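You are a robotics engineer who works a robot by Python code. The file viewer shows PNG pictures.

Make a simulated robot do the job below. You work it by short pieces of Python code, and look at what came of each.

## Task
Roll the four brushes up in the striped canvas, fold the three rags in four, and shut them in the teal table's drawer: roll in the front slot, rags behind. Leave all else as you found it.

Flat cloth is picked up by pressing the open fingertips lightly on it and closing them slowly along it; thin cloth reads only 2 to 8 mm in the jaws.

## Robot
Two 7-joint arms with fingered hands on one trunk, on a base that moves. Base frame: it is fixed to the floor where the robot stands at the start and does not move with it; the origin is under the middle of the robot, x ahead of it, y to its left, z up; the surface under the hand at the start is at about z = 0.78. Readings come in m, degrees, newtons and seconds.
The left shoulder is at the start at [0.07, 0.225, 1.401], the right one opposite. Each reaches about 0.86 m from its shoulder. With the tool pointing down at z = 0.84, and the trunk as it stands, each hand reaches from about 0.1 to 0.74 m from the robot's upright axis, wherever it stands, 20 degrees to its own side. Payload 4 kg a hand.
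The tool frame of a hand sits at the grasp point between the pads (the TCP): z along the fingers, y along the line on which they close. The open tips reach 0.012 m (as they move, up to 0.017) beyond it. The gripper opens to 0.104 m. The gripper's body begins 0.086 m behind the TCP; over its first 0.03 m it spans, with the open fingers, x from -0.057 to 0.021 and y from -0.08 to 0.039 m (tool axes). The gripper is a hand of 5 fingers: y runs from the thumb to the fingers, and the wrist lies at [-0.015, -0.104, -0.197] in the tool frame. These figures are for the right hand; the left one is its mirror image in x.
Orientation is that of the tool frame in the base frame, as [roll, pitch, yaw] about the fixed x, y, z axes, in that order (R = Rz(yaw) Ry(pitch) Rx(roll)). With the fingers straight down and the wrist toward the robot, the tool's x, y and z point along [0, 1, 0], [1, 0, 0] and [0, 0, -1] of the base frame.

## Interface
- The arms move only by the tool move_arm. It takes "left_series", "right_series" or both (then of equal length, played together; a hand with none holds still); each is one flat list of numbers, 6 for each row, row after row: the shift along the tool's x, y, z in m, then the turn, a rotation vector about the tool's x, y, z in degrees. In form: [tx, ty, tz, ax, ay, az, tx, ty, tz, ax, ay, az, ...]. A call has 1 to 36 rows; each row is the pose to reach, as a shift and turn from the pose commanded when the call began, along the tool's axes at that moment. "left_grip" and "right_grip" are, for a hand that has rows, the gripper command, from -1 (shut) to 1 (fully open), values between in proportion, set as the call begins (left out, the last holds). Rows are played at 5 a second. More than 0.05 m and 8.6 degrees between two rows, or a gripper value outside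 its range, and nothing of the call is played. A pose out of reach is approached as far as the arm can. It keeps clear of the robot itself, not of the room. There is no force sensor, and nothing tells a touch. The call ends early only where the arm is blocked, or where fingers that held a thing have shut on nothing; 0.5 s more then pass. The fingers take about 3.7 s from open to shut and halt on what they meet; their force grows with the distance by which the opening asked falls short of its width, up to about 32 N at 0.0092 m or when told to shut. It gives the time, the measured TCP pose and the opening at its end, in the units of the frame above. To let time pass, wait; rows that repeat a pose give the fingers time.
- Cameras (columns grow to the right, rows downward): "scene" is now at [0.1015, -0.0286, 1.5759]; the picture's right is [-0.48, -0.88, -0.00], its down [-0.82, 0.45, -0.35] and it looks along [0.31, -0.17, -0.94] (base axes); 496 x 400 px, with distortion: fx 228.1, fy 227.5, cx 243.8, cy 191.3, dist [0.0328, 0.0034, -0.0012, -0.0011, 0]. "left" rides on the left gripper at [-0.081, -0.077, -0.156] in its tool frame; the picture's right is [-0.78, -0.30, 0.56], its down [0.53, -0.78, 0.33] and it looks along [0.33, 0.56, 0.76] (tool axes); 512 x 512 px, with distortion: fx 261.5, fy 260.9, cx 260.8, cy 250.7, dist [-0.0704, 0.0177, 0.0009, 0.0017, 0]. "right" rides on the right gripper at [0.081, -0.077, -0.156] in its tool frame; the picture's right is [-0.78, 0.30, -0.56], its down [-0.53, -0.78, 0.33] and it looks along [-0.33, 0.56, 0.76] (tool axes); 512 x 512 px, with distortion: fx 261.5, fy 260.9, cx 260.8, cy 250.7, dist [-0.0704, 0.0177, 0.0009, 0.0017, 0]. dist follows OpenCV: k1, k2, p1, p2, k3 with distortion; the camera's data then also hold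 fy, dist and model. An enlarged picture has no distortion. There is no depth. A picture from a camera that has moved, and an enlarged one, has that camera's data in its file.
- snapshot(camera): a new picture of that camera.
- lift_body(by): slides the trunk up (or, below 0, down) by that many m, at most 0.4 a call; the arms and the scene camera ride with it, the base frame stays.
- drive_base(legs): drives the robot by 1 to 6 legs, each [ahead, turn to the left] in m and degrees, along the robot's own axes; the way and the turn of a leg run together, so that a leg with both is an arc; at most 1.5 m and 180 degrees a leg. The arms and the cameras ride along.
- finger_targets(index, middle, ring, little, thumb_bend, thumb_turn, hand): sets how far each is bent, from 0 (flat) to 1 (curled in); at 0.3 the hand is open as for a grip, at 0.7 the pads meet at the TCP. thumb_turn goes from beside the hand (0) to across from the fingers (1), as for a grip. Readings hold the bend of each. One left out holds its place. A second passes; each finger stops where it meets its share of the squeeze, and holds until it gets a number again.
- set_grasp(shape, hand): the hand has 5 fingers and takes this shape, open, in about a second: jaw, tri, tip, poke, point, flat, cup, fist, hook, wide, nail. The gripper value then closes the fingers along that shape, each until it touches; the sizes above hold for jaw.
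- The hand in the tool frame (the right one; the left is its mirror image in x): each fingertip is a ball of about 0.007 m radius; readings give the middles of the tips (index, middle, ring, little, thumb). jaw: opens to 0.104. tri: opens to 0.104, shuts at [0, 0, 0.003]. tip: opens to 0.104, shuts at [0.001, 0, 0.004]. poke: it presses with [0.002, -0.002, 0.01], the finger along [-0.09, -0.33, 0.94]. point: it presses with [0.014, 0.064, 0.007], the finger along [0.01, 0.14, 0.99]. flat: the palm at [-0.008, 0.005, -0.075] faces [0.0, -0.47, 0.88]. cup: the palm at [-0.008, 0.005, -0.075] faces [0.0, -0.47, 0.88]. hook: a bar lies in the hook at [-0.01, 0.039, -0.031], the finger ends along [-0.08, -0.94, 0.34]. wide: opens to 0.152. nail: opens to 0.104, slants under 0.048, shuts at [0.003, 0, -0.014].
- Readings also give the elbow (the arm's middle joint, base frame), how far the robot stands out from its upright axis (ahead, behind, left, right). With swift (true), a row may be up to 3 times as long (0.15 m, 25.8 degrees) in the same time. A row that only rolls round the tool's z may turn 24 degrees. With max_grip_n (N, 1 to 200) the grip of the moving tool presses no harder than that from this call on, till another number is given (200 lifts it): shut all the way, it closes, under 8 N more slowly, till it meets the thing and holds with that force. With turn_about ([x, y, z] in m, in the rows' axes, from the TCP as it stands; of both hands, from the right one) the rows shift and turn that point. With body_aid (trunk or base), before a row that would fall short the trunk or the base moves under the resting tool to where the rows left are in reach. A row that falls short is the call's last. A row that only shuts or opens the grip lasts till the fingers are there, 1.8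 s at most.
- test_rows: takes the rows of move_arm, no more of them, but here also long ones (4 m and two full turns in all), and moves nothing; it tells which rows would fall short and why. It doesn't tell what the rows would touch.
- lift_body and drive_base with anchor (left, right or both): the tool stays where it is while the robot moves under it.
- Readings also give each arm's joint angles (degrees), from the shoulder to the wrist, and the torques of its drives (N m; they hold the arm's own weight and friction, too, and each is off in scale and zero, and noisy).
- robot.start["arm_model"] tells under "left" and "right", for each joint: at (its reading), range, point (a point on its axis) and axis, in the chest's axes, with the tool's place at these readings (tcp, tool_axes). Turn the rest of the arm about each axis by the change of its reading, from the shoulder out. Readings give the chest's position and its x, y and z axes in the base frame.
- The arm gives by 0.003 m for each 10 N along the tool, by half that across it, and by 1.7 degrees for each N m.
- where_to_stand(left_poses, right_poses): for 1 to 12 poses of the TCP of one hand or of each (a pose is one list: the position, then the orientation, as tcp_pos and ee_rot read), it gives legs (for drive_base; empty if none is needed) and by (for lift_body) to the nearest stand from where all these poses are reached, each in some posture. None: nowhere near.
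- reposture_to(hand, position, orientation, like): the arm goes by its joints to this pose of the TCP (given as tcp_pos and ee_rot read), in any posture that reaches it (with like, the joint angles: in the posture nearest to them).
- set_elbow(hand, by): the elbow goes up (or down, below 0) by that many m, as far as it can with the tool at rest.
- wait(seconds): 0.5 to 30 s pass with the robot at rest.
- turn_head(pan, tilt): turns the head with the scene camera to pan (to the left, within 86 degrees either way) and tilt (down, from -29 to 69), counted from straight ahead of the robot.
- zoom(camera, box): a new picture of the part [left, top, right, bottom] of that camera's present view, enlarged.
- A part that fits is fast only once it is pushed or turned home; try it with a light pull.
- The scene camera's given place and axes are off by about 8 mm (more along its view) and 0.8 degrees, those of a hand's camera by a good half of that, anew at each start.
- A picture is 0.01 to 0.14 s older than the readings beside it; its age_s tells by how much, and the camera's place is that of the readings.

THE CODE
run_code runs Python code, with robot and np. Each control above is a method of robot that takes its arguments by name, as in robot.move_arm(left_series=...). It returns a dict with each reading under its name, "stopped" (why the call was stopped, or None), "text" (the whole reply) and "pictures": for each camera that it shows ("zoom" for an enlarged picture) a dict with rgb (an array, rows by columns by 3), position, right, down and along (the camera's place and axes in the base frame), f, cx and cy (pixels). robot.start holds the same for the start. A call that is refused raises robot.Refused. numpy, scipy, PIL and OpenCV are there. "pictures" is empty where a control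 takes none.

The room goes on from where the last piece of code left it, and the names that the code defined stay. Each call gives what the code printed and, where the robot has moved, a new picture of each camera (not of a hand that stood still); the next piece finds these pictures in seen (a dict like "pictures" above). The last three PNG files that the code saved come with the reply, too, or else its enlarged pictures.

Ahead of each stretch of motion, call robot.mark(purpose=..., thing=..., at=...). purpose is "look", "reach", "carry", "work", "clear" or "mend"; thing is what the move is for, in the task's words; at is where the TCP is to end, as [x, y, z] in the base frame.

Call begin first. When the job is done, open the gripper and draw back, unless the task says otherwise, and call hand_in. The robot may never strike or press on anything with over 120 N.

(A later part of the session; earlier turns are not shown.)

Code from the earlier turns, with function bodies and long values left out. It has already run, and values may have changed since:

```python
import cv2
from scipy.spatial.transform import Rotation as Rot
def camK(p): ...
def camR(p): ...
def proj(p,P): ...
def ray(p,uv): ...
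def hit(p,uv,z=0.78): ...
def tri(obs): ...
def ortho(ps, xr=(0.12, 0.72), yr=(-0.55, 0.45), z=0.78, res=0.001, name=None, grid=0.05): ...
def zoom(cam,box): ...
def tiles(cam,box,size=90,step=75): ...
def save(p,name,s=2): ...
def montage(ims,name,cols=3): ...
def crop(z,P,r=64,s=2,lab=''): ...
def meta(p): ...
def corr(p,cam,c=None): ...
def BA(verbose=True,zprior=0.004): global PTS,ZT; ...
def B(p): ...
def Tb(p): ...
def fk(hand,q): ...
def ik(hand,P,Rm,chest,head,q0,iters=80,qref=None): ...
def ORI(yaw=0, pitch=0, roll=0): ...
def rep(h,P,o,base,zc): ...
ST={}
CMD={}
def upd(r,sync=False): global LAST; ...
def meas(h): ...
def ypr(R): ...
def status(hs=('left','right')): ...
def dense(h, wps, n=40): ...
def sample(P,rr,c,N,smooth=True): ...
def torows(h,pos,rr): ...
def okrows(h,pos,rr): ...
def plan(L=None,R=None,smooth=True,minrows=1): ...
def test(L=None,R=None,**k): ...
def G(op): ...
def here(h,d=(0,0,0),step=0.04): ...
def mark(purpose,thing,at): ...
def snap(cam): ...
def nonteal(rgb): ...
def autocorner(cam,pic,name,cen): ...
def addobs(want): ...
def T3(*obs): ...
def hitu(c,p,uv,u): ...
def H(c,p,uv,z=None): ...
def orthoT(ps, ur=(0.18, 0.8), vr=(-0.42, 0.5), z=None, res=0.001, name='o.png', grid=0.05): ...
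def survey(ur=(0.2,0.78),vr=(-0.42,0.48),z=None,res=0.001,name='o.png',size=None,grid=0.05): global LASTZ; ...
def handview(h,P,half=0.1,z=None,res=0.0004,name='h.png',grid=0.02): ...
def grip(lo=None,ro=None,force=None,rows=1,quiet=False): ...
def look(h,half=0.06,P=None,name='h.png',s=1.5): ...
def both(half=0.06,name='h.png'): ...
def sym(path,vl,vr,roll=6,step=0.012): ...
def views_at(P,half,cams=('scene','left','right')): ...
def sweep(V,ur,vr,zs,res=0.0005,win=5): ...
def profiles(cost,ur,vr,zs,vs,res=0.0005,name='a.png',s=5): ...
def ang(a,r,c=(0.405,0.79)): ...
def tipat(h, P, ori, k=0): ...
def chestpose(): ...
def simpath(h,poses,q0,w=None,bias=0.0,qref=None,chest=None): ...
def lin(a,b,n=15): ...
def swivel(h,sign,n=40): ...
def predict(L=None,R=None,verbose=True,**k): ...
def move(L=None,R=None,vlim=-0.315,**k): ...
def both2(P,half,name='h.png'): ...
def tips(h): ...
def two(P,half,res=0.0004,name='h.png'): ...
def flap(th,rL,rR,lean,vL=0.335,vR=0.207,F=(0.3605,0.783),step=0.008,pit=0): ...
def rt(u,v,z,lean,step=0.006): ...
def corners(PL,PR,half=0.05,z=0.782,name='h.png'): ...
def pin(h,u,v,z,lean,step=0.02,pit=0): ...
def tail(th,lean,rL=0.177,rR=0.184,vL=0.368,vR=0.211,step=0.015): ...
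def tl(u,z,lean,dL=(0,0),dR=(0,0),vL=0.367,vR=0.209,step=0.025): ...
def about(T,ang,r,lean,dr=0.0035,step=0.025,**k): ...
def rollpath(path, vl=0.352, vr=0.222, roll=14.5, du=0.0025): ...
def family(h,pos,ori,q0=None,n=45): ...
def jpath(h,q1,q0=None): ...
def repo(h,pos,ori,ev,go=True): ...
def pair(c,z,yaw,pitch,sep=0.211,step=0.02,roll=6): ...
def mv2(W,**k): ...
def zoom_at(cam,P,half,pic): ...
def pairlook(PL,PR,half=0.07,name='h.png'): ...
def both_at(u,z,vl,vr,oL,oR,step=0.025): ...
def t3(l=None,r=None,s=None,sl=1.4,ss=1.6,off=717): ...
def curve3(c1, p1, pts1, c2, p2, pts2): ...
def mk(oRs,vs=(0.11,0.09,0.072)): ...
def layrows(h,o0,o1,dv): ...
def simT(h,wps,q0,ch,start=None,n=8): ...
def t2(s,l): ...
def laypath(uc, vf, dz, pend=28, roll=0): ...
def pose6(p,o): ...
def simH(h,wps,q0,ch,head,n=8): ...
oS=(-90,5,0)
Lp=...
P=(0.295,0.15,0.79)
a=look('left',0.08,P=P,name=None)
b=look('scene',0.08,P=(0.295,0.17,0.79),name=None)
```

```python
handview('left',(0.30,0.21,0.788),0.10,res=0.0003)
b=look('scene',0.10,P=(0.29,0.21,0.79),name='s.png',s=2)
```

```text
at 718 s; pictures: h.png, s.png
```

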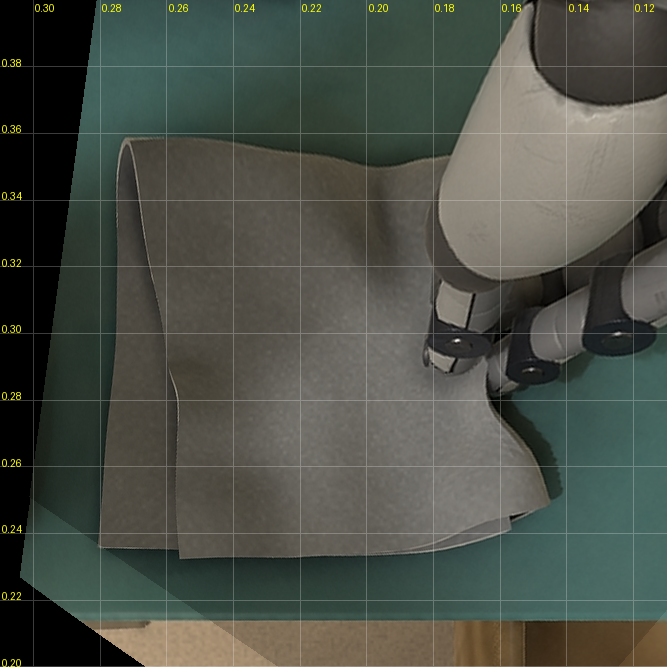

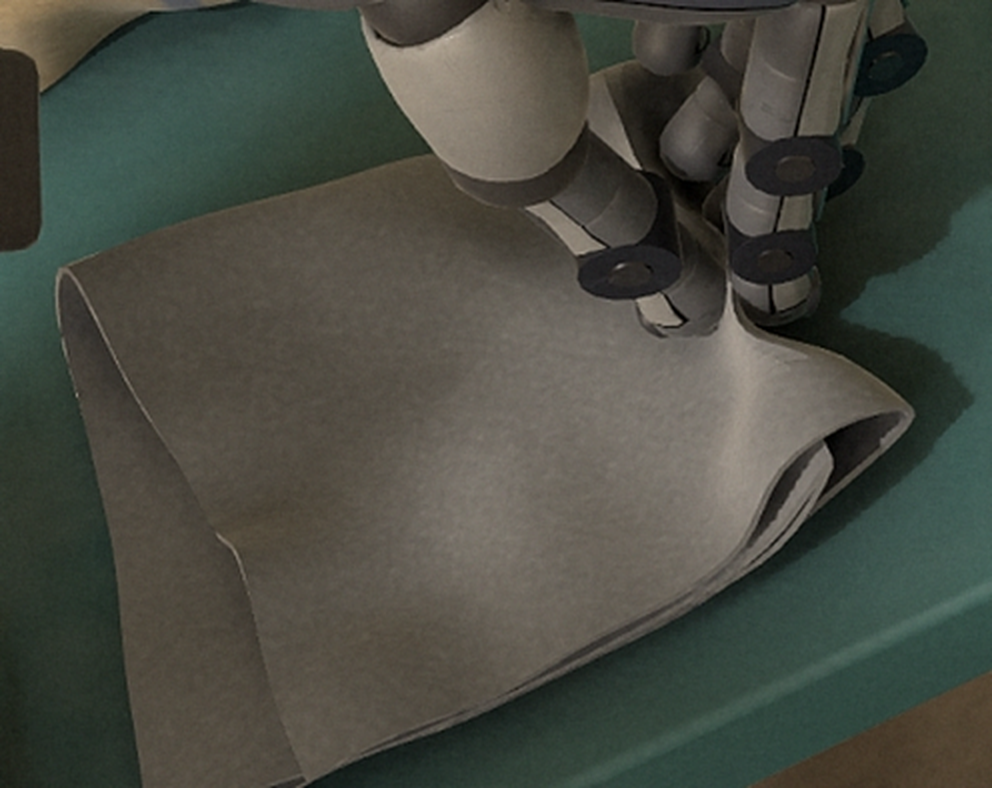

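```python
mark('carry','grey rag',(0.14,-0.075,0.70))
move(L=[([0.2955,0.166,0.82],(-90,6,0),0.012),([0.2955,0.178,0.87],(-90,2,0),0.02),([0.29,0.18,0.92],(-90,0,0),0.02)])
PL=Tb(CMD['left'][0])
a=look('left',0.11,P=PL-[0,0,0.05],name=None);b=look('scene',0.11,P=PL-[0,0,0.05],name=None)
montage([cv2.resize(a['rgb'],(700,700),interpolation=cv2.INTER_CUBIC),cv2.resize(b['rgb'],(868,700),interpolation=cv2.INTER_CUBIC)],'h.png',2)
```

```text
left tcp [0.2902 0.1804 0.9214] ypr [-90.    0.3   0. ] err mm [0.2 0.4 1.4] open 0.0 q [ 59.  77. -63. 104. 106. -59. -42.] elb [0.11 0.53 1.13]
t 720.1 stopped None chest [-0.2925  0.1356  1.1711]
at 721 s; pictures: scene, left, h.png
```

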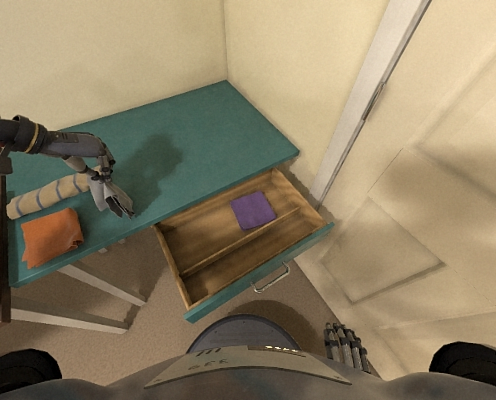

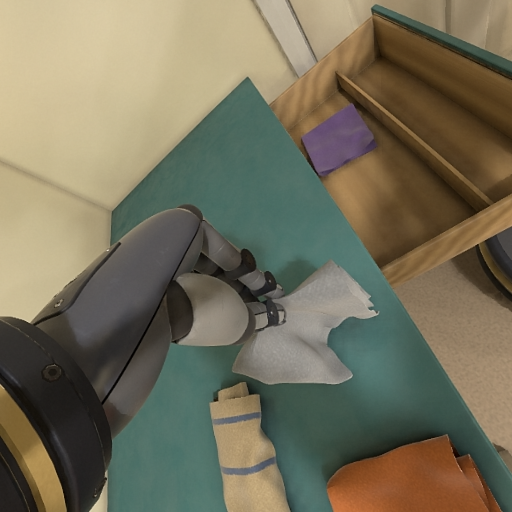

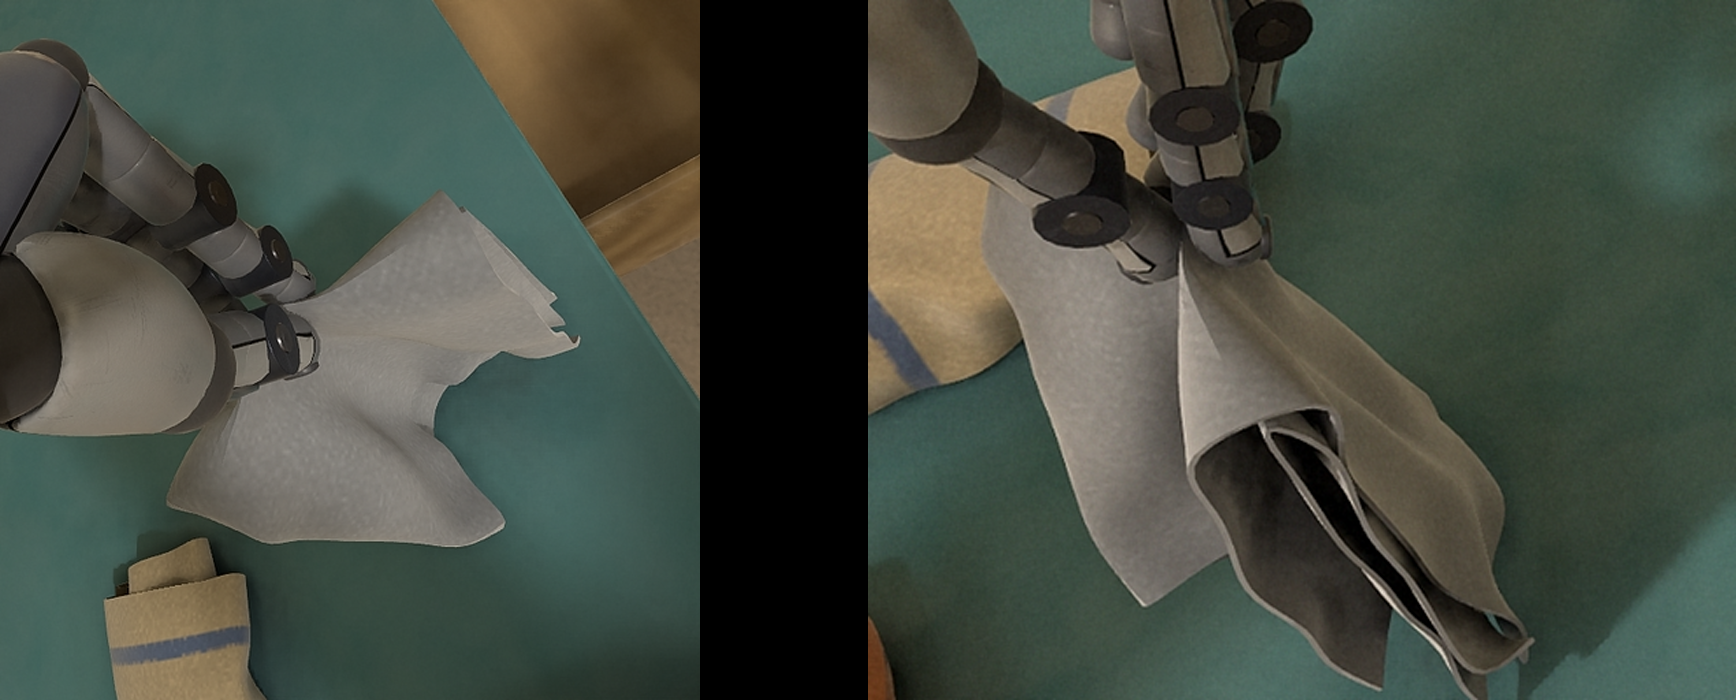

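```python
uc=0.138
pre=[([0.24,0.14,0.935],(-90,0,0),0.025),([0.15,0.065,0.925],(-90,0,0),0.025),([uc,0.045,0.87],(-90,0,0),0.022),([uc,0.045,0.83],(-90,0,0),0.015)]
A=[([uc,0.062,0.808],(-90,2,0),0.018),([uc,0.025,0.776],(-90,9,0),0.034),([uc,-0.022,0.741],(-90,17,0),0.032),([uc,-0.062,0.713],(-90,23,0),0.022),([uc,-0.087,0.699],(-90,26,0),0.013)]
test(pre+A,None)
move(L=pre)
PL=Tb(CMD['left'][0])
a=look('left',0.14,P=PL-[0,0,0.06],name=None);b=look('scene',0.14,P=PL-[0,0,0.06],name=None)
montage([cv2.resize(a['rgb'],(700,700),interpolation=cv2.INTER_CUBIC),cv2.resize(b['rgb'],(868,700),interpolation=cv2.INTER_CUBIC)],'h.png',2)
```

```text
rows 23 every row is in reach
left fingertips at the last pose, as now bent (base frame): [[0.114, -0.109, 0.693], [0.134, -0.109, 0.697], [0.148, -0.113, 0.699], [0.163, -0.122, 0.71], [0.122, -0.099, 0.699]]
left tcp [0.1379 0.045  0.8306] ypr [-90.   -0.   -0.2] err mm [-0.1 -0.   0.6] open 0.0 q [ 52.  60. -75. 123.  63. -48.   3.] elb [0.15 0.46 1.06]
t 724.2 stopped None chest [-0.2926  0.1353  1.171 ]
at 725 s; pictures: scene, left, h.png
```

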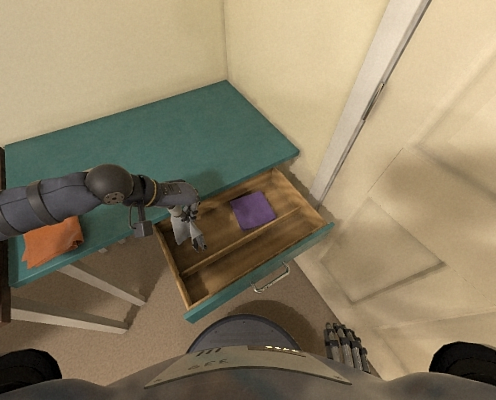

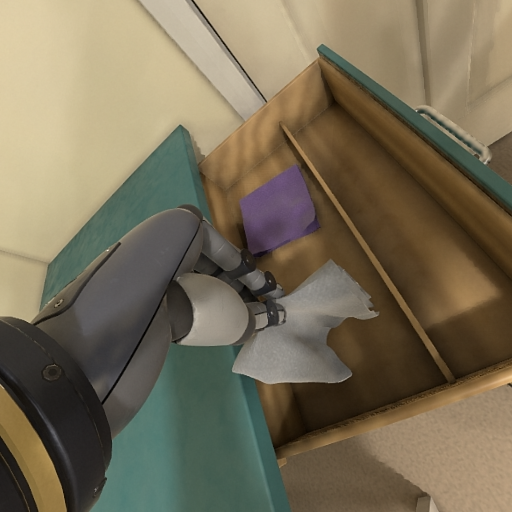

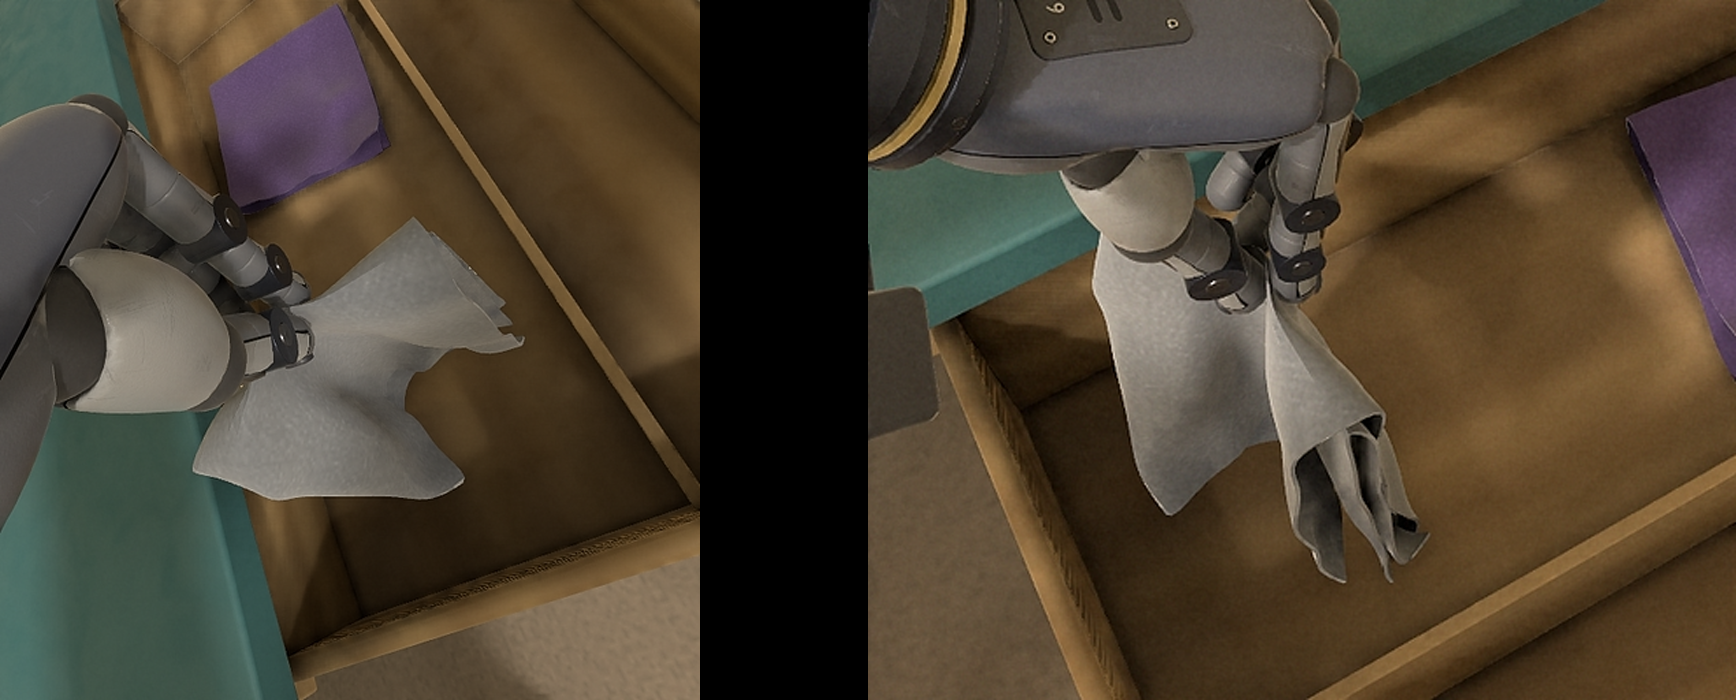

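```python
status()
print(A)
import inspect
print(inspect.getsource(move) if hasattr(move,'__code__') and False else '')
print(test(L=A))
```

```text
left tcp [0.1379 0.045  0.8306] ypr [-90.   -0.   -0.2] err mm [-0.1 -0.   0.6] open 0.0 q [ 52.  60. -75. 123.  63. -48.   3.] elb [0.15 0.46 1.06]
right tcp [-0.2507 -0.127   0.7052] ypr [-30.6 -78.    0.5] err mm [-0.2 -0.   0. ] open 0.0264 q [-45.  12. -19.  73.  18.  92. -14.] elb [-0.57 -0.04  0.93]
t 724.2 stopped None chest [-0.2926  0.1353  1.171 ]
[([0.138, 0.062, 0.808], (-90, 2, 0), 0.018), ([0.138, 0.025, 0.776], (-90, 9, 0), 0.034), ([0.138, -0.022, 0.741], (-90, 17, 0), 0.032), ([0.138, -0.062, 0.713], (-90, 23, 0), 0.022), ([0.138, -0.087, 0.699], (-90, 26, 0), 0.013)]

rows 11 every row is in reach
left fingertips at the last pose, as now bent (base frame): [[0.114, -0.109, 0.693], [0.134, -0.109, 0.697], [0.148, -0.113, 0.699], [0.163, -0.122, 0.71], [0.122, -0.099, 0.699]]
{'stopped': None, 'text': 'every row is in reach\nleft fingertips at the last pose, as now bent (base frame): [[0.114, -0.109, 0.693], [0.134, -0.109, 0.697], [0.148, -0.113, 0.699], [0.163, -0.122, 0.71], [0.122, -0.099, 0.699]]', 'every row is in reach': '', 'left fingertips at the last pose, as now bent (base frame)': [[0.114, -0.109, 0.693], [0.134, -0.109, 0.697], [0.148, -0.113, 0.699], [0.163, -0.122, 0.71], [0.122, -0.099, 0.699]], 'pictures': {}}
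at 725 s; pictures: scene
```

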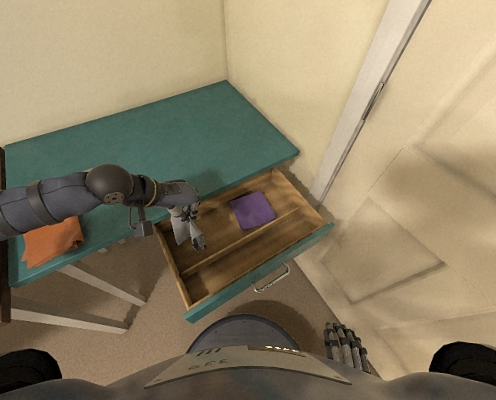

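```python
mark('carry','grey rag',[0.138,-0.087,0.699])
move(L=A)
status()
look('scene',0.2,P=[0.13,-0.04,0.69],name='a.png')
```

```text
left tcp [ 0.1384 -0.087   0.7   ] ypr [-89.9  26.   -0. ] err mm [ 0.4 -0.   1. ] open 0.0 q [ 56.  17. -85.  77.  59. -68.   3.] elb [0.15 0.22 1.  ]
t 727.4 stopped None chest [-0.2926  0.135   1.1713]
left tcp [ 0.1384 -0.087   0.7   ] ypr [-89.9  26.   -0. ] err mm [ 0.4 -0.   1. ] open 0.0 q [ 56.  17. -85.  77.  59. -68.   3.] elb [0.15 0.22 1.  ]
right tcp [-0.2506 -0.1272  0.7051] ypr [-30.6 -78.    0.5] err mm [-0.1 -0.3 -0.1] open 0.0264 q [-45.  12. -19.  72.  18.  92. -14.] elb [-0.57 -0.04  0.93]
t 727.4 stopped None chest [-0.2926  0.135   1.1713]
at 727 s; pictures: scene, left, a.png
```

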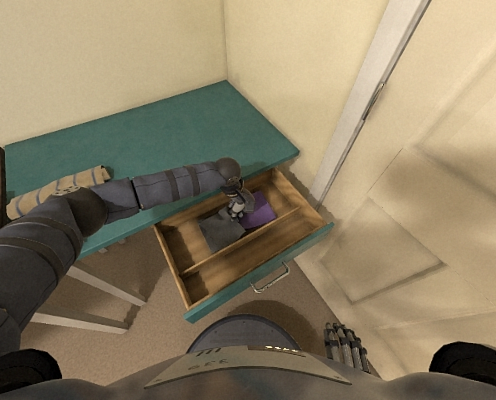

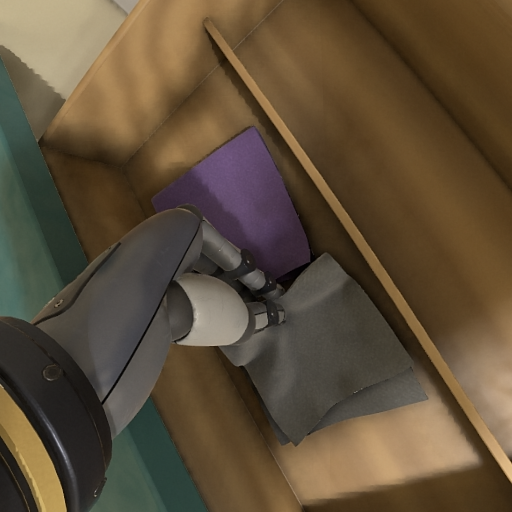

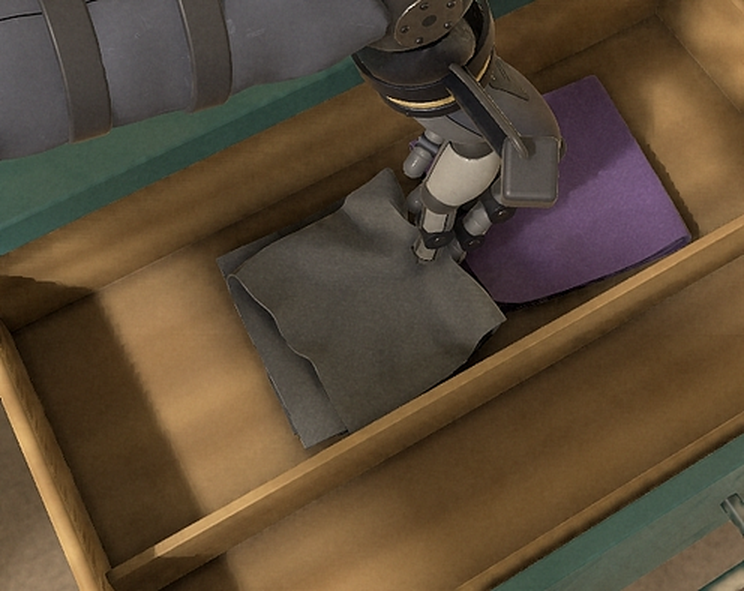

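```python
ps=snap('scene'); pl=snap('left')
orthoT([('scene',ps),('left',pl)],(0.03,0.26),(-0.26,0.16),0.672,0.0005,'a.png',0.02)
print(tips('left'))
```

```text
[[ 0.1314 -0.0882  0.6938]
 [ 0.1506 -0.0849  0.6973]
 [ 0.1653 -0.0872  0.7001]
 [ 0.1816 -0.0926  0.7097]
 [ 0.1374 -0.0767  0.6993]]
at 727 s; pictures: a.png
```

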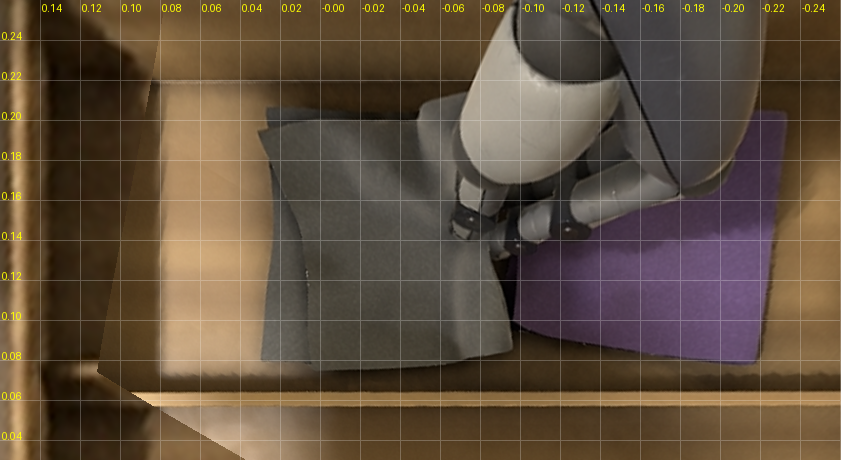

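```python
mark('clear','grey rag',[0.138,-0.127,0.784])
uc=0.138;v0=-0.087;z0=0.699
X=[([uc,v0-0.005,z0+0.001],(-90,26,0),0.005),([uc,v0-0.015,z0+0.004],(-90,23,0),0.006),([uc,v0-0.04,z0+0.010],(-90,12,0),0.01),([uc,v0-0.045,z0+0.03],(-90,8,0),0.02),([uc,v0-0.04,z0+0.085],(-90,5,0),0.03)]
move(L=X,lo=0.026)
look('scene',0.2,P=[0.13,-0.04,0.69],name='a.png')
```

```text
left tcp [ 0.1377 -0.1277  0.7839] ypr [-89.9   4.9   0. ] err mm [-0.3 -0.7 -0.1] open 0.0273 q [ 57.  25. -78.  94.  56. -57.   7.] elb [0.17 0.27 1.01]
t 730.4 stopped None chest [-0.2926  0.1353  1.1719]
at 730 s; pictures: scene, left, a.png
```

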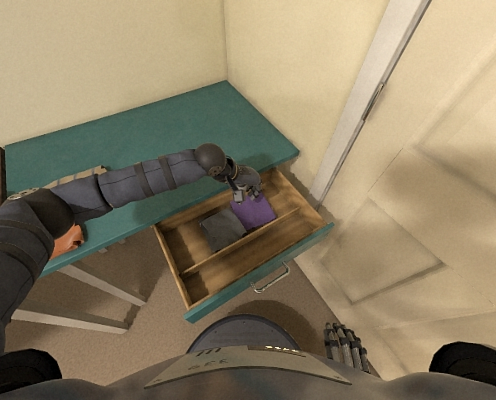

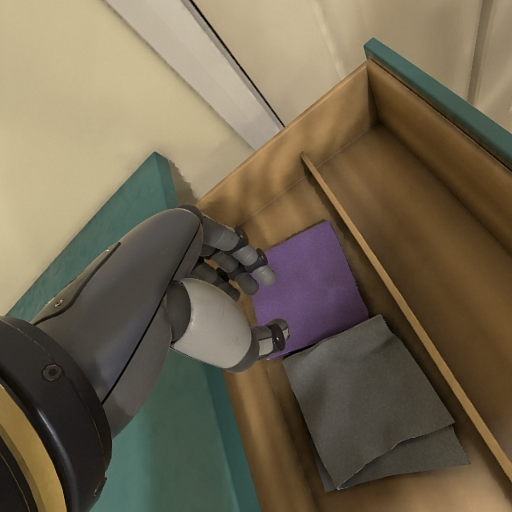

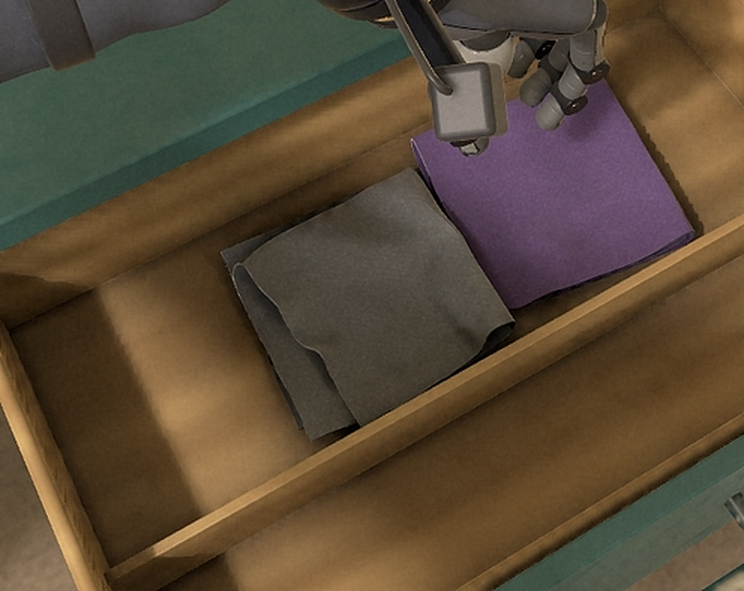

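```python
ps=snap('scene'); pl=snap('left')
orthoT([('left',pl)],(0.03,0.26),(-0.26,0.16),0.675,0.0005,'a.png',0.02)
orthoT([('scene',ps)],(0.03,0.26),(-0.26,0.16),0.675,0.0005,'b.png',0.02)
status()
```

```text
left tcp [ 0.1377 -0.1277  0.7839] ypr [-89.9   4.9   0. ] err mm [-0.3 -0.7 -0.1] open 0.0273 q [ 57.  25. -78.  94.  56. -57.   7.] elb [0.17 0.27 1.01]
right tcp [-0.2506 -0.1269  0.7052] ypr [-30.7 -78.    0.5] err mm [-0.1 -0.   0. ] open 0.0264 q [-45.  12. -19.  72.  18.  92. -14.] elb [-0.57 -0.04  0.93]
t 730.4 stopped None chest [-0.2926  0.1353  1.1719]
at 730 s; pictures: a.png, b.png
```

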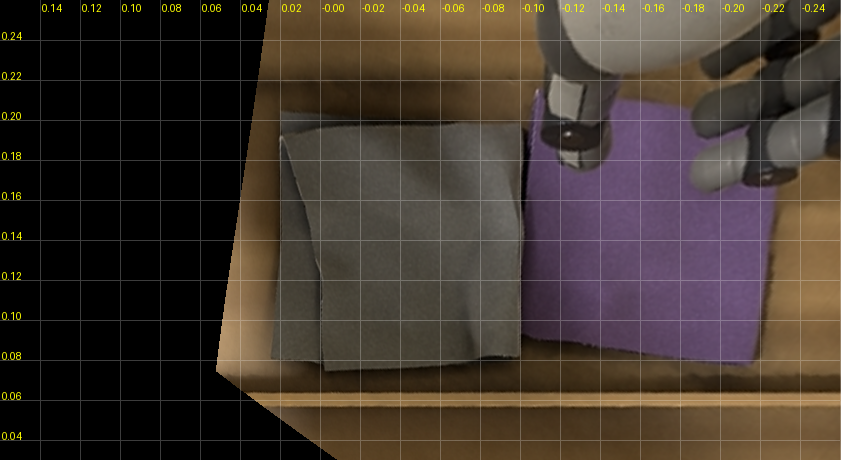

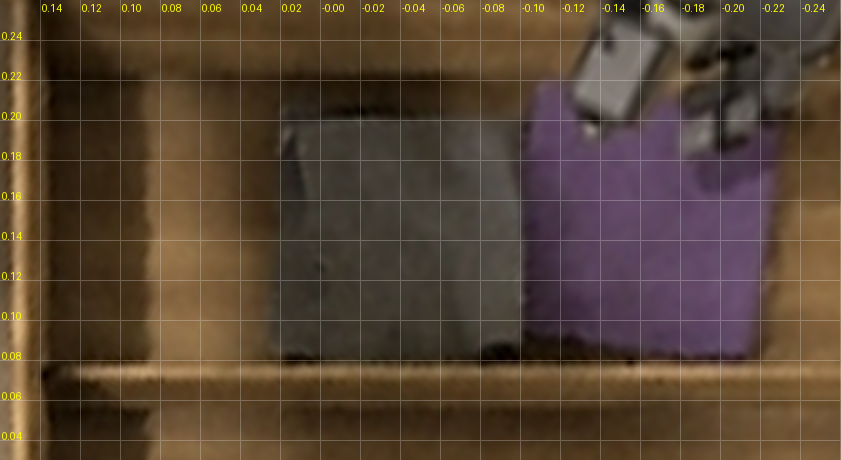

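```python
import inspect
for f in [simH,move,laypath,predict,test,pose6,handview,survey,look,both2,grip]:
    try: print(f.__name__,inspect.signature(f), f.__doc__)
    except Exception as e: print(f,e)
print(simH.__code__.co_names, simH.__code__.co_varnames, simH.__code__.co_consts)
look('scene',0.2,P=[0.36,0.35,0.79],name='a.png')
```

```text
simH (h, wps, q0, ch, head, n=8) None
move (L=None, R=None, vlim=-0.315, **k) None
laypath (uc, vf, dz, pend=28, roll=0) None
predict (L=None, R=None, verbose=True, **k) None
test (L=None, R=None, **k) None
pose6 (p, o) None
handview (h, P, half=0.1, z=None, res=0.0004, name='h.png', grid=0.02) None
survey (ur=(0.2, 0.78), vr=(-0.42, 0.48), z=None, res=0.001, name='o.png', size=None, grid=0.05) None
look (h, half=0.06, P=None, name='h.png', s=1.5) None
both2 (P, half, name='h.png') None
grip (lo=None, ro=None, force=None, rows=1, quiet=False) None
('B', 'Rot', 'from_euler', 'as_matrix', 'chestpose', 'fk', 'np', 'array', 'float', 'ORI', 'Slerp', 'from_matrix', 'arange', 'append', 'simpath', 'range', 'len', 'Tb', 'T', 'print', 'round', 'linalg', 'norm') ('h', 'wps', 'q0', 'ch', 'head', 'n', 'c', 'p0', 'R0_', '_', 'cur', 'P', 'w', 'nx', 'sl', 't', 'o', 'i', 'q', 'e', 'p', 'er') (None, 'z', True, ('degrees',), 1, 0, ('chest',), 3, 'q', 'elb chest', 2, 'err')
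at 730 s; pictures: a.png
```

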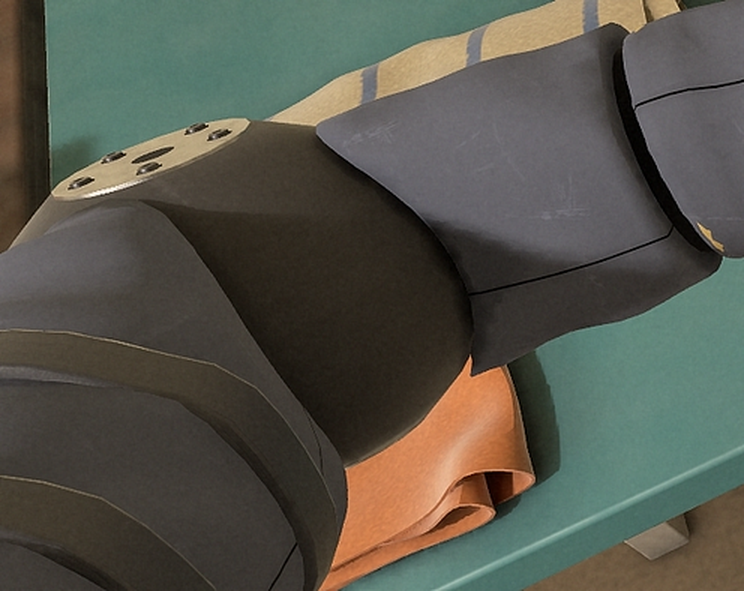

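```python
print([k for k in ST.keys()])
q0=None
for k in ST:
    if 'left' in k and 'joint' in k: print(k,ST[k])
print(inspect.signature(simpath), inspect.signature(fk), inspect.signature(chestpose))
print(chestpose())
am=robot.start['arm_model']['left']
print(am if len(str(am))<2500 else str(am)[:2500])
```

```text
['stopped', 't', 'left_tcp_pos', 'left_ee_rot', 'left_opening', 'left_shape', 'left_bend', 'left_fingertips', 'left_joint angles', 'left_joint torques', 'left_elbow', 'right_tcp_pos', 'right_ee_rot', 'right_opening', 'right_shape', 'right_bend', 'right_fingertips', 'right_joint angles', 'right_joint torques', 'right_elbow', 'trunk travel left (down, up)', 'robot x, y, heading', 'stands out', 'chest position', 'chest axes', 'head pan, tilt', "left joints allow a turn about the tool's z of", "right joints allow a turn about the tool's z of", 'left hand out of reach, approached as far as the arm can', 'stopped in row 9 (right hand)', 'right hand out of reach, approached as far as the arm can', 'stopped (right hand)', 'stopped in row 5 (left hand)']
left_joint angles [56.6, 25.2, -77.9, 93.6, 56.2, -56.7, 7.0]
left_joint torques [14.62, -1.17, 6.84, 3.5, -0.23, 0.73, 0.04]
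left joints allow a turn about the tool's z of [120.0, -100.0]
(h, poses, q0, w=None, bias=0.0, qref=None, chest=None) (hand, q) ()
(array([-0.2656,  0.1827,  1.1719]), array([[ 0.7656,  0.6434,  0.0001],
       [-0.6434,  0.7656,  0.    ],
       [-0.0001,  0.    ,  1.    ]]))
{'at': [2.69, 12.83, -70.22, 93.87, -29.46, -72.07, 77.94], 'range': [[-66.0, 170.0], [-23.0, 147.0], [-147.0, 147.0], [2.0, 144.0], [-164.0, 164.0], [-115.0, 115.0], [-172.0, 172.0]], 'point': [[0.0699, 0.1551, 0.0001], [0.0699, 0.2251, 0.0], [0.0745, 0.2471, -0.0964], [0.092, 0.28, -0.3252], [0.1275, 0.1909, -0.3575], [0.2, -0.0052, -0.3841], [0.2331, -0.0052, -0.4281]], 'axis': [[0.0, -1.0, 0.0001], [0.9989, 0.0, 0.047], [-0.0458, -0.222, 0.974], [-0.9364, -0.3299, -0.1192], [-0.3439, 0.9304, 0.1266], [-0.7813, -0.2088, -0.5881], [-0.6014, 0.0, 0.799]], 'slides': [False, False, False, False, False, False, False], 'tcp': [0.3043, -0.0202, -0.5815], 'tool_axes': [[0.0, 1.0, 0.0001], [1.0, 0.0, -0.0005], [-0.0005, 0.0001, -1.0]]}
at 730 s; pictures: none, as the robot has not moved
```

```python
q0=np.array(ST['left_joint angles'])
ch=[-0.2926,0.1353,1.172]
W_or=[([0.138,-0.12,0.86],(-90,5,0)),([0.30,0.31,0.88],(-90,5,0)),([0.30,0.315,0.7915],(-90,5,0)),([0.30,0.33,0.92],(-90,5,0)),([0.138,0.11,0.84],(-90,0,0)),([0.138,0.02,0.705],(-90,26,0))]
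W_ro=[([0.138,0.0,0.80],(-90,5,0)),([0.42,0.31,0.90],(0,-10,0)),([0.445,0.325,0.80],(0,-10,0)),([0.445,0.325,0.90],(0,-5,0)),([0.05,0.0,0.88],(0,5,0)),([0.012,0.0,0.80],(0,10,0)),([0.012,0.0,0.71],(0,12,0))]
for hd in [0,15,30]:
    print('heading',-30+hd)
    simH('left',W_or+W_ro,q0,ch,hd)
```

```text
heading -30
left [ 0.138 -0.12   0.86 ] (-90, 5, 0) q [ 63.  28. -74. 101.  62. -65.  10.] elb chest [ 0.34  0.36 -0.13] err 0.0
left [0.3  0.31 0.88] (-90, 5, 0) q [ 50.  89. -65.  97. 117. -58. -64.] elb chest [ 0.09  0.55 -0.01] err 0.0
left [0.3   0.315 0.792] (-90, 5, 0) q [ 44.  84. -70.  90. 119. -48. -72.] elb chest [ 0.11  0.55 -0.04] err 0.0
left [0.3  0.33 0.92] (-90, 5, 0) q [ 52.  93. -62.  97. 120. -63. -64.] elb chest [0.08 0.56 0.01] err 0.0
left [0.138 0.11  0.84 ] (-90, 0, 0) q [ 46.  73. -70. 129.  70. -44.  -6.] elb chest [ 0.16  0.53 -0.08] err 0.0
left [0.138 0.02  0.705] (-90, 26, 0) q [ 50.  35. -81.  98.  55. -69.   4.] elb chest [ 0.29  0.4  -0.18] err 0.0
left [0.138 0.    0.8  ] (-90, 5, 0) q [ 49.  47. -72. 115.  58. -57.   5.] elb chest [ 0.26  0.45 -0.15] err 0.0
left [0.42 0.31 0.9 ] (0, -10, 0) q [ 39.  84. -53. 107.  36. -55.  71.] elb chest [ 0.11  0.55 -0.03] err 0.0
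left [0.445 0.325 0.8  ] (0, -10, 0) q [ 33.  75. -57.  93.  26. -44.  76.] elb chest [ 0.13  0.54 -0.08] err 0.0
left [0.445 0.325 0.9  ] (0, -5, 0) q [ 44.  81. -53.  97.  47. -56.  58.] elb chest [ 0.13  0.55 -0.04] err 0.0
left [0.05 0.   0.88] (0, 5, 0) q [  59.   20.  -82.  132.   38. -115.  123.] elb chest [ 0.34  0.32 -0.16] err 0.048
left [0.012 0.    0.8  ] (0, 10, 0) q [  62.   19. -100.  126.   39. -111.  136.] elb chest [ 0.35  0.31 -0.15] err 0.0
left [0.012 0.    0.71 ] (0, 12, 0) q [  56.   20. -107.  115.   30.  -98.  134.] elb chest [ 0.33  0.32 -0.18] err 0.0
heading -15
left [ 0.138 -0.12   0.86 ] (-90, 5, 0) q [ 66.   7. -78.  85.  65. -64.  -1.] elb chest [ 0.37  0.25 -0.13] err 0.0
left [0.3  0.31 0.88] (-90, 5, 0) q [ 60.  62. -63.  87. 103. -71. -58.] elb chest [ 0.22  0.51 -0.08] err 0.0
left [0.3   0.315 0.792] (-90, 5, 0) q [ 52.  59. -65.  80. 102. -63. -66.] elb chest [ 0.22  0.5  -0.11] err 0.0
left [0.3  0.33 0.92] (-90, 5, 0) q [ 63.  65. -61.  88. 105. -76. -58.] elb chest [ 0.21  0.52 -0.06] err 0.0
left [0.138 0.11  0.84 ] (-90, 0, 0) q [ 54.  50. -72. 118.  73. -54. -13.] elb chest [ 0.26  0.46 -0.13] err 0.0
left [0.138 0.02  0.705] (-90, 26, 0) q [ 55.  15. -86.  83.  58. -70.  -5.] elb chest [ 0.34  0.29 -0.18] err 0.0
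left [0.138 0.    0.8  ] (-90, 5, 0) q [ 55.  27. -77. 102.  62. -60.  -5.] elb chest [ 0.32  0.36 -0.17] err 0.0
left [0.42 0.31 0.9 ] (0, -10, 0) q [ 51.  55. -54.  96.  33. -65.  55.] elb chest [ 0.23  0.49 -0.12] err 0.0
left [0.445 0.325 0.8  ] (0, -10, 0) q [ 45.  50. -56.  81.  26. -50.  56.] elb chest [ 0.24  0.47 -0.15] err 0.0
left [0.445 0.325 0.9  ] (0, -5, 0) q [ 56.  53. -54.  86.  41. -65.  46.] elb chest [ 0.25  0.48 -0.11] err 0.0
left [0.05 0.   0.88] (0, 5, 0) q [  55.    5.  -80.  121.   27. -115.  105.] elb chest [ 0.34  0.24 -0.19] err 0.038
left [0.012 0.    0.8  ] (0, 10, 0) q [  56.    7.  -95.  116.   31. -111.  118.] elb chest [ 0.34  0.24 -0.19] err 0.0
left [0.012 0.    0.71 ] (0, 12, 0) q [  50.    8. -101.  105.   25.  -98.  117.] elb chest [ 0.32  0.25 -0.22] err 0.0
heading 0
left [ 0.138 -0.12   0.86 ] (-90, 5, 0) q [ 66. -13. -80.  68.  70. -64. -14.] elb chest [ 0.36  0.13 -0.12] err 0.0
left [0.3  0.31 0.88] (-90, 5, 0) q [ 67.  36. -65.  71.  97. -78. -62.] elb chest [ 0.33  0.4  -0.1 ] err 0.0
left [0.3   0.315 0.792] (-90, 5, 0) q [ 60.  33. -66.  63.  95. -71. -70.] elb chest [ 0.32  0.39 -0.14] err 0.0
left [0.3  0.33 0.92] (-90, 5, 0) q [ 70.  38. -64.  72.  99. -82. -61.] elb chest [ 0.33  0.42 -0.08] err 0.0
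left [0.138 0.11  0.84 ] (-90, 0, 0) q [ 57.  29. -74. 105.  75. -61. -22.] elb chest [ 0.32  0.37 -0.16] err 0.0
left [0.138 0.02  0.705] (-90, 26, 0) q [ 57.  -4. -90.  67.  62. -69. -17.] elb chest [ 0.34  0.18 -0.18] err 0.0
left [0.138 0.    0.8  ] (-90, 5, 0) q [ 58.   8. -80.  87.  67. -62. -16.] elb chest [ 0.35  0.25 -0.17] err 0.0
left [0.42 0.31 0.9 ] (0, -10, 0) q [ 60.  31. -58.  80.  30. -64.  45.] elb chest [ 0.33  0.38 -0.14] err 0.0
left [0.445 0.325 0.8  ] (0, -10, 0) q [ 55.  26. -60.  64.  26. -48.  44.] elb chest [ 0.33  0.35 -0.17] err 0.0
left [0.445 0.325 0.9  ] (0, -5, 0) q [ 64.  27. -58.  68.  38. -63.  37.] elb chest [ 0.35  0.36 -0.12] err 0.0
left [0.05 0.   0.88] (0, 5, 0) q [  50.   -8.  -80.  110.   19. -115.   90.] elb chest [ 0.32  0.16 -0.2 ] err 0.018
left [0.012 0.    0.8  ] (0, 10, 0) q [  45.   -5.  -89.  107.   19. -111.   96.] elb chest [ 0.3   0.18 -0.23] err 0.0
left [0.012 0.    0.71 ] (0, 12, 0) q [ 40.  -3. -95.  96.  15. -97.  97.] elb chest [ 0.28  0.19 -0.25] err 0.0
at 730 s; pictures: none, as the robot has not moved
```

```python
print(ST['robot x, y, heading'], ST['stands out'])
mark('reach','orange rag',[0.24,0.12,0.88])
move(L=[([0.15,-0.10,0.83],(-95,5,0),0.04),([0.18,-0.06,0.88],(-105,5,0),0.04)],lo=0.038)
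upd(robot.drive_base(legs=[[0,30]]),True)
status()
print(ST['robot x, y, heading'])
```

```text
[-0.2662, 0.1836, -39.9] [0.58, 0.27, 0.42, 0.36]
left tcp [ 0.1795 -0.0596  0.8805] ypr [-104.9    4.8    0. ] err mm [-0.5  0.4  0.5] open 0.0384 q [ 64.  38. -71. 100.  80. -65. -18.] elb [0.19 0.33 1.06]
t 731.8 stopped None chest [-0.2926  0.1354  1.1719]
left tcp [0.2139 0.2022 0.88  ] ypr [-74.7   4.8   0. ] err mm [0. 0. 0.] open 0.0387 q [ 64.  38. -71. 100.  80. -65. -18.] elb [0.03 0.55 1.06]
right tcp [-0.1246 -0.0708  0.7049] ypr [ -0.5 -78.    0.5] err mm [0. 0. 0.] open 0.0264 q [-45.  12. -19.  72.  18.  92. -14.] elb [-0.44 -0.15  0.93]
t 733.8 stopped None chest [-0.2925  0.1349  1.1719]
[-0.264, 0.1816, -10.1]
at 734 s; pictures: scene, right, left
```

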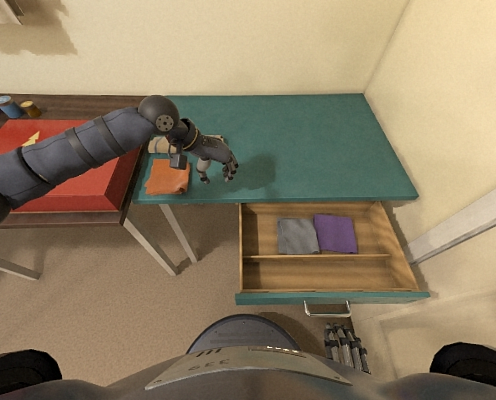

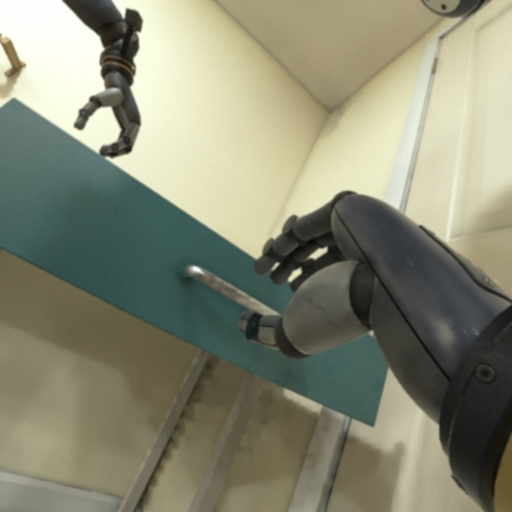

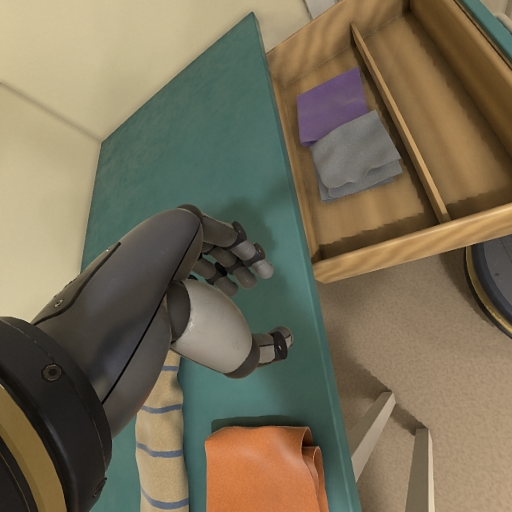

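```python
ps=snap('scene'); pl=snap('left')
orthoT([('scene',ps)],(0.2,0.5),(0.18,0.48),0.787,0.0004,'a.png',0.02)
orthoT([('left',pl)],(0.2,0.5),(0.18,0.48),0.787,0.0004,'b.png',0.02)
look('left',0.09,P=[0.29,0.33,0.79],name='c.png')
```

```text
at 734 s; pictures: a.png, b.png, c.png
```

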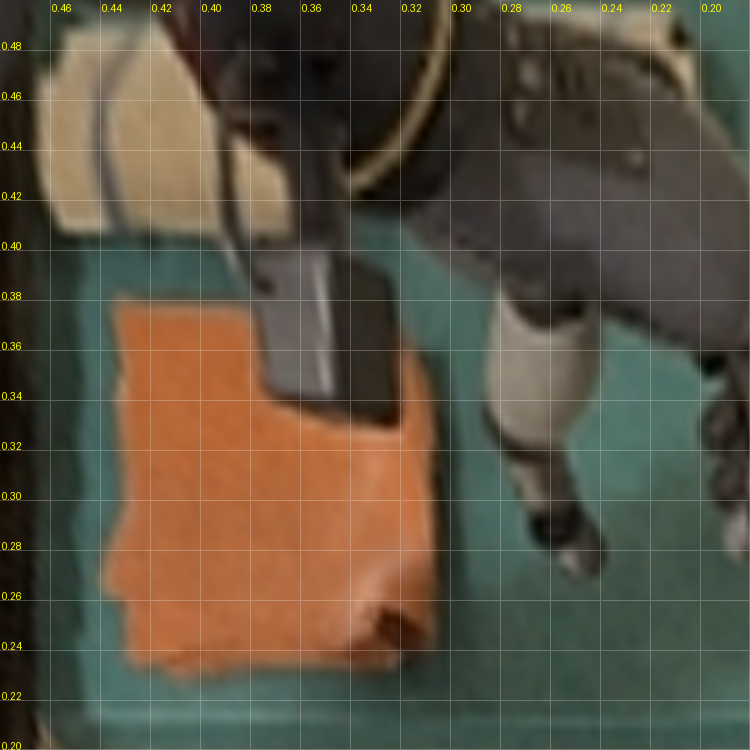

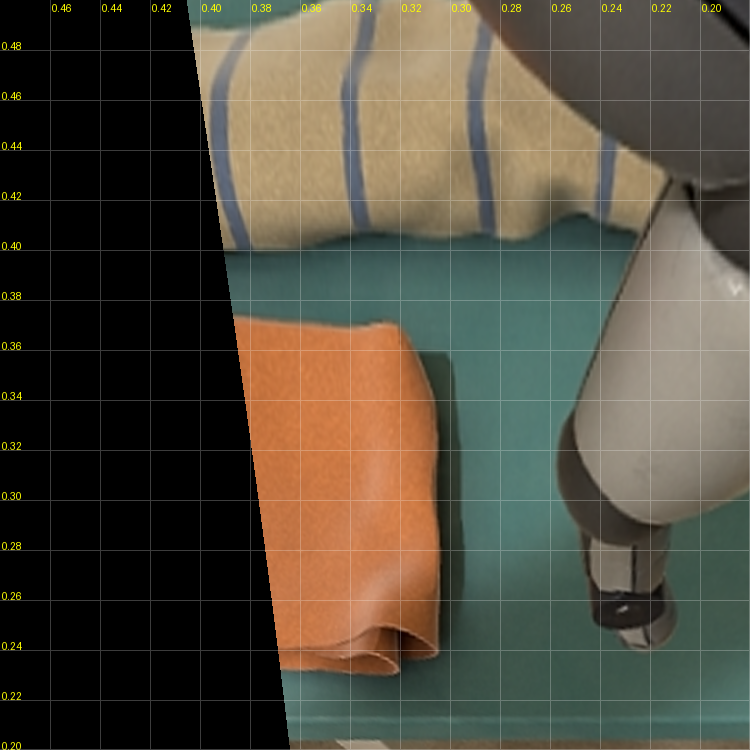

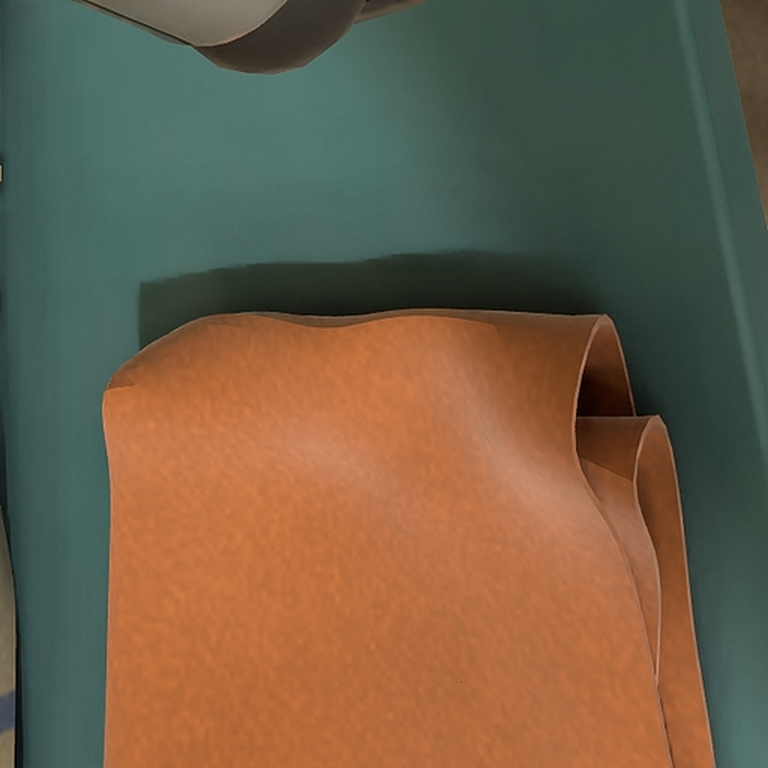

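```python
p,Rm=meas('left')
print(p); 
tp=tips('left')
print(type(Rm))
try:
    RT=ORI(-74.7,4.8,0)
    print(RT)
except Exception as e: print(e)
Rb=Rot.from_euler('xyz',ST['left_ee_rot'],degrees=True).as_matrix()
tl=(np.array(ST['left_fingertips'])-np.array(ST['left_tcp_pos']))@Rb
print(np.round(tl,4))
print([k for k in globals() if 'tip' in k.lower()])
```

```text
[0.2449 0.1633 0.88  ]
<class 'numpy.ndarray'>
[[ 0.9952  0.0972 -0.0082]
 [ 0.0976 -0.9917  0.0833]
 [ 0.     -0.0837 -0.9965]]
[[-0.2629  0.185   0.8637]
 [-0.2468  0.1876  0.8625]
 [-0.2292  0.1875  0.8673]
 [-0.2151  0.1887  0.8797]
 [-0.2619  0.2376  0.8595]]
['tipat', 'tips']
at 734 s; pictures: none, as the robot has not moved
```

```python
print(ST['left_fingertips']); print(tips('left'))
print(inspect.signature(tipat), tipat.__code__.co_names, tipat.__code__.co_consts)
```

```text
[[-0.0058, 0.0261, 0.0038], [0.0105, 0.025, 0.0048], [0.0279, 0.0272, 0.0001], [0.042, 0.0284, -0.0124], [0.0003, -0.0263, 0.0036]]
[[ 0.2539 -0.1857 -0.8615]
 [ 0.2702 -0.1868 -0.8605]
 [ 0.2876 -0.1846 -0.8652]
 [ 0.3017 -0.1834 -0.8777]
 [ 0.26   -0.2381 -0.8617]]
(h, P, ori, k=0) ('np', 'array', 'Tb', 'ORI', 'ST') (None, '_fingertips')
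at 734 s; pictures: none, as the robot has not moved
```

```python
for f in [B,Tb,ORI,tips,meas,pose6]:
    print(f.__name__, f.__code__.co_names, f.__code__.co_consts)
import types
users={}
for k,f in list(globals().items()):
    if isinstance(f,types.FunctionType):
        def names(c):
            s=set(c.co_names)
            for x in c.co_consts:
                if isinstance(x,types.CodeType): s|=names(x)
            return s
        for n in ['RT','Rb','Rm','tl','tp','p','am','ch','q0','uc','v0','z0','X','ps','pl']:
            if n in names(f.__code__): users.setdefault(n,[]).append(k)
print(users)
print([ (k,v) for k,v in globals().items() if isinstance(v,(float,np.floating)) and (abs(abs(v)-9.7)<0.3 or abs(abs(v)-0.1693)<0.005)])
```

```text
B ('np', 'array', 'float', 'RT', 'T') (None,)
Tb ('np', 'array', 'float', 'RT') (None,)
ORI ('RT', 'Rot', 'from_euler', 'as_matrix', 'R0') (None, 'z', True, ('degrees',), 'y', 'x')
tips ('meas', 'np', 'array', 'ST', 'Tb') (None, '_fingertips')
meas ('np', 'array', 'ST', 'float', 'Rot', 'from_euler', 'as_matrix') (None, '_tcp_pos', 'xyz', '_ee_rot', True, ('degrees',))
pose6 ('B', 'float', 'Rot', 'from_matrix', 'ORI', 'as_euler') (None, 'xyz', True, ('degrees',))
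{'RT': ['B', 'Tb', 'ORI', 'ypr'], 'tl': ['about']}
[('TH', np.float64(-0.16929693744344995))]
at 734 s; pictures: none, as the robot has not moved
```

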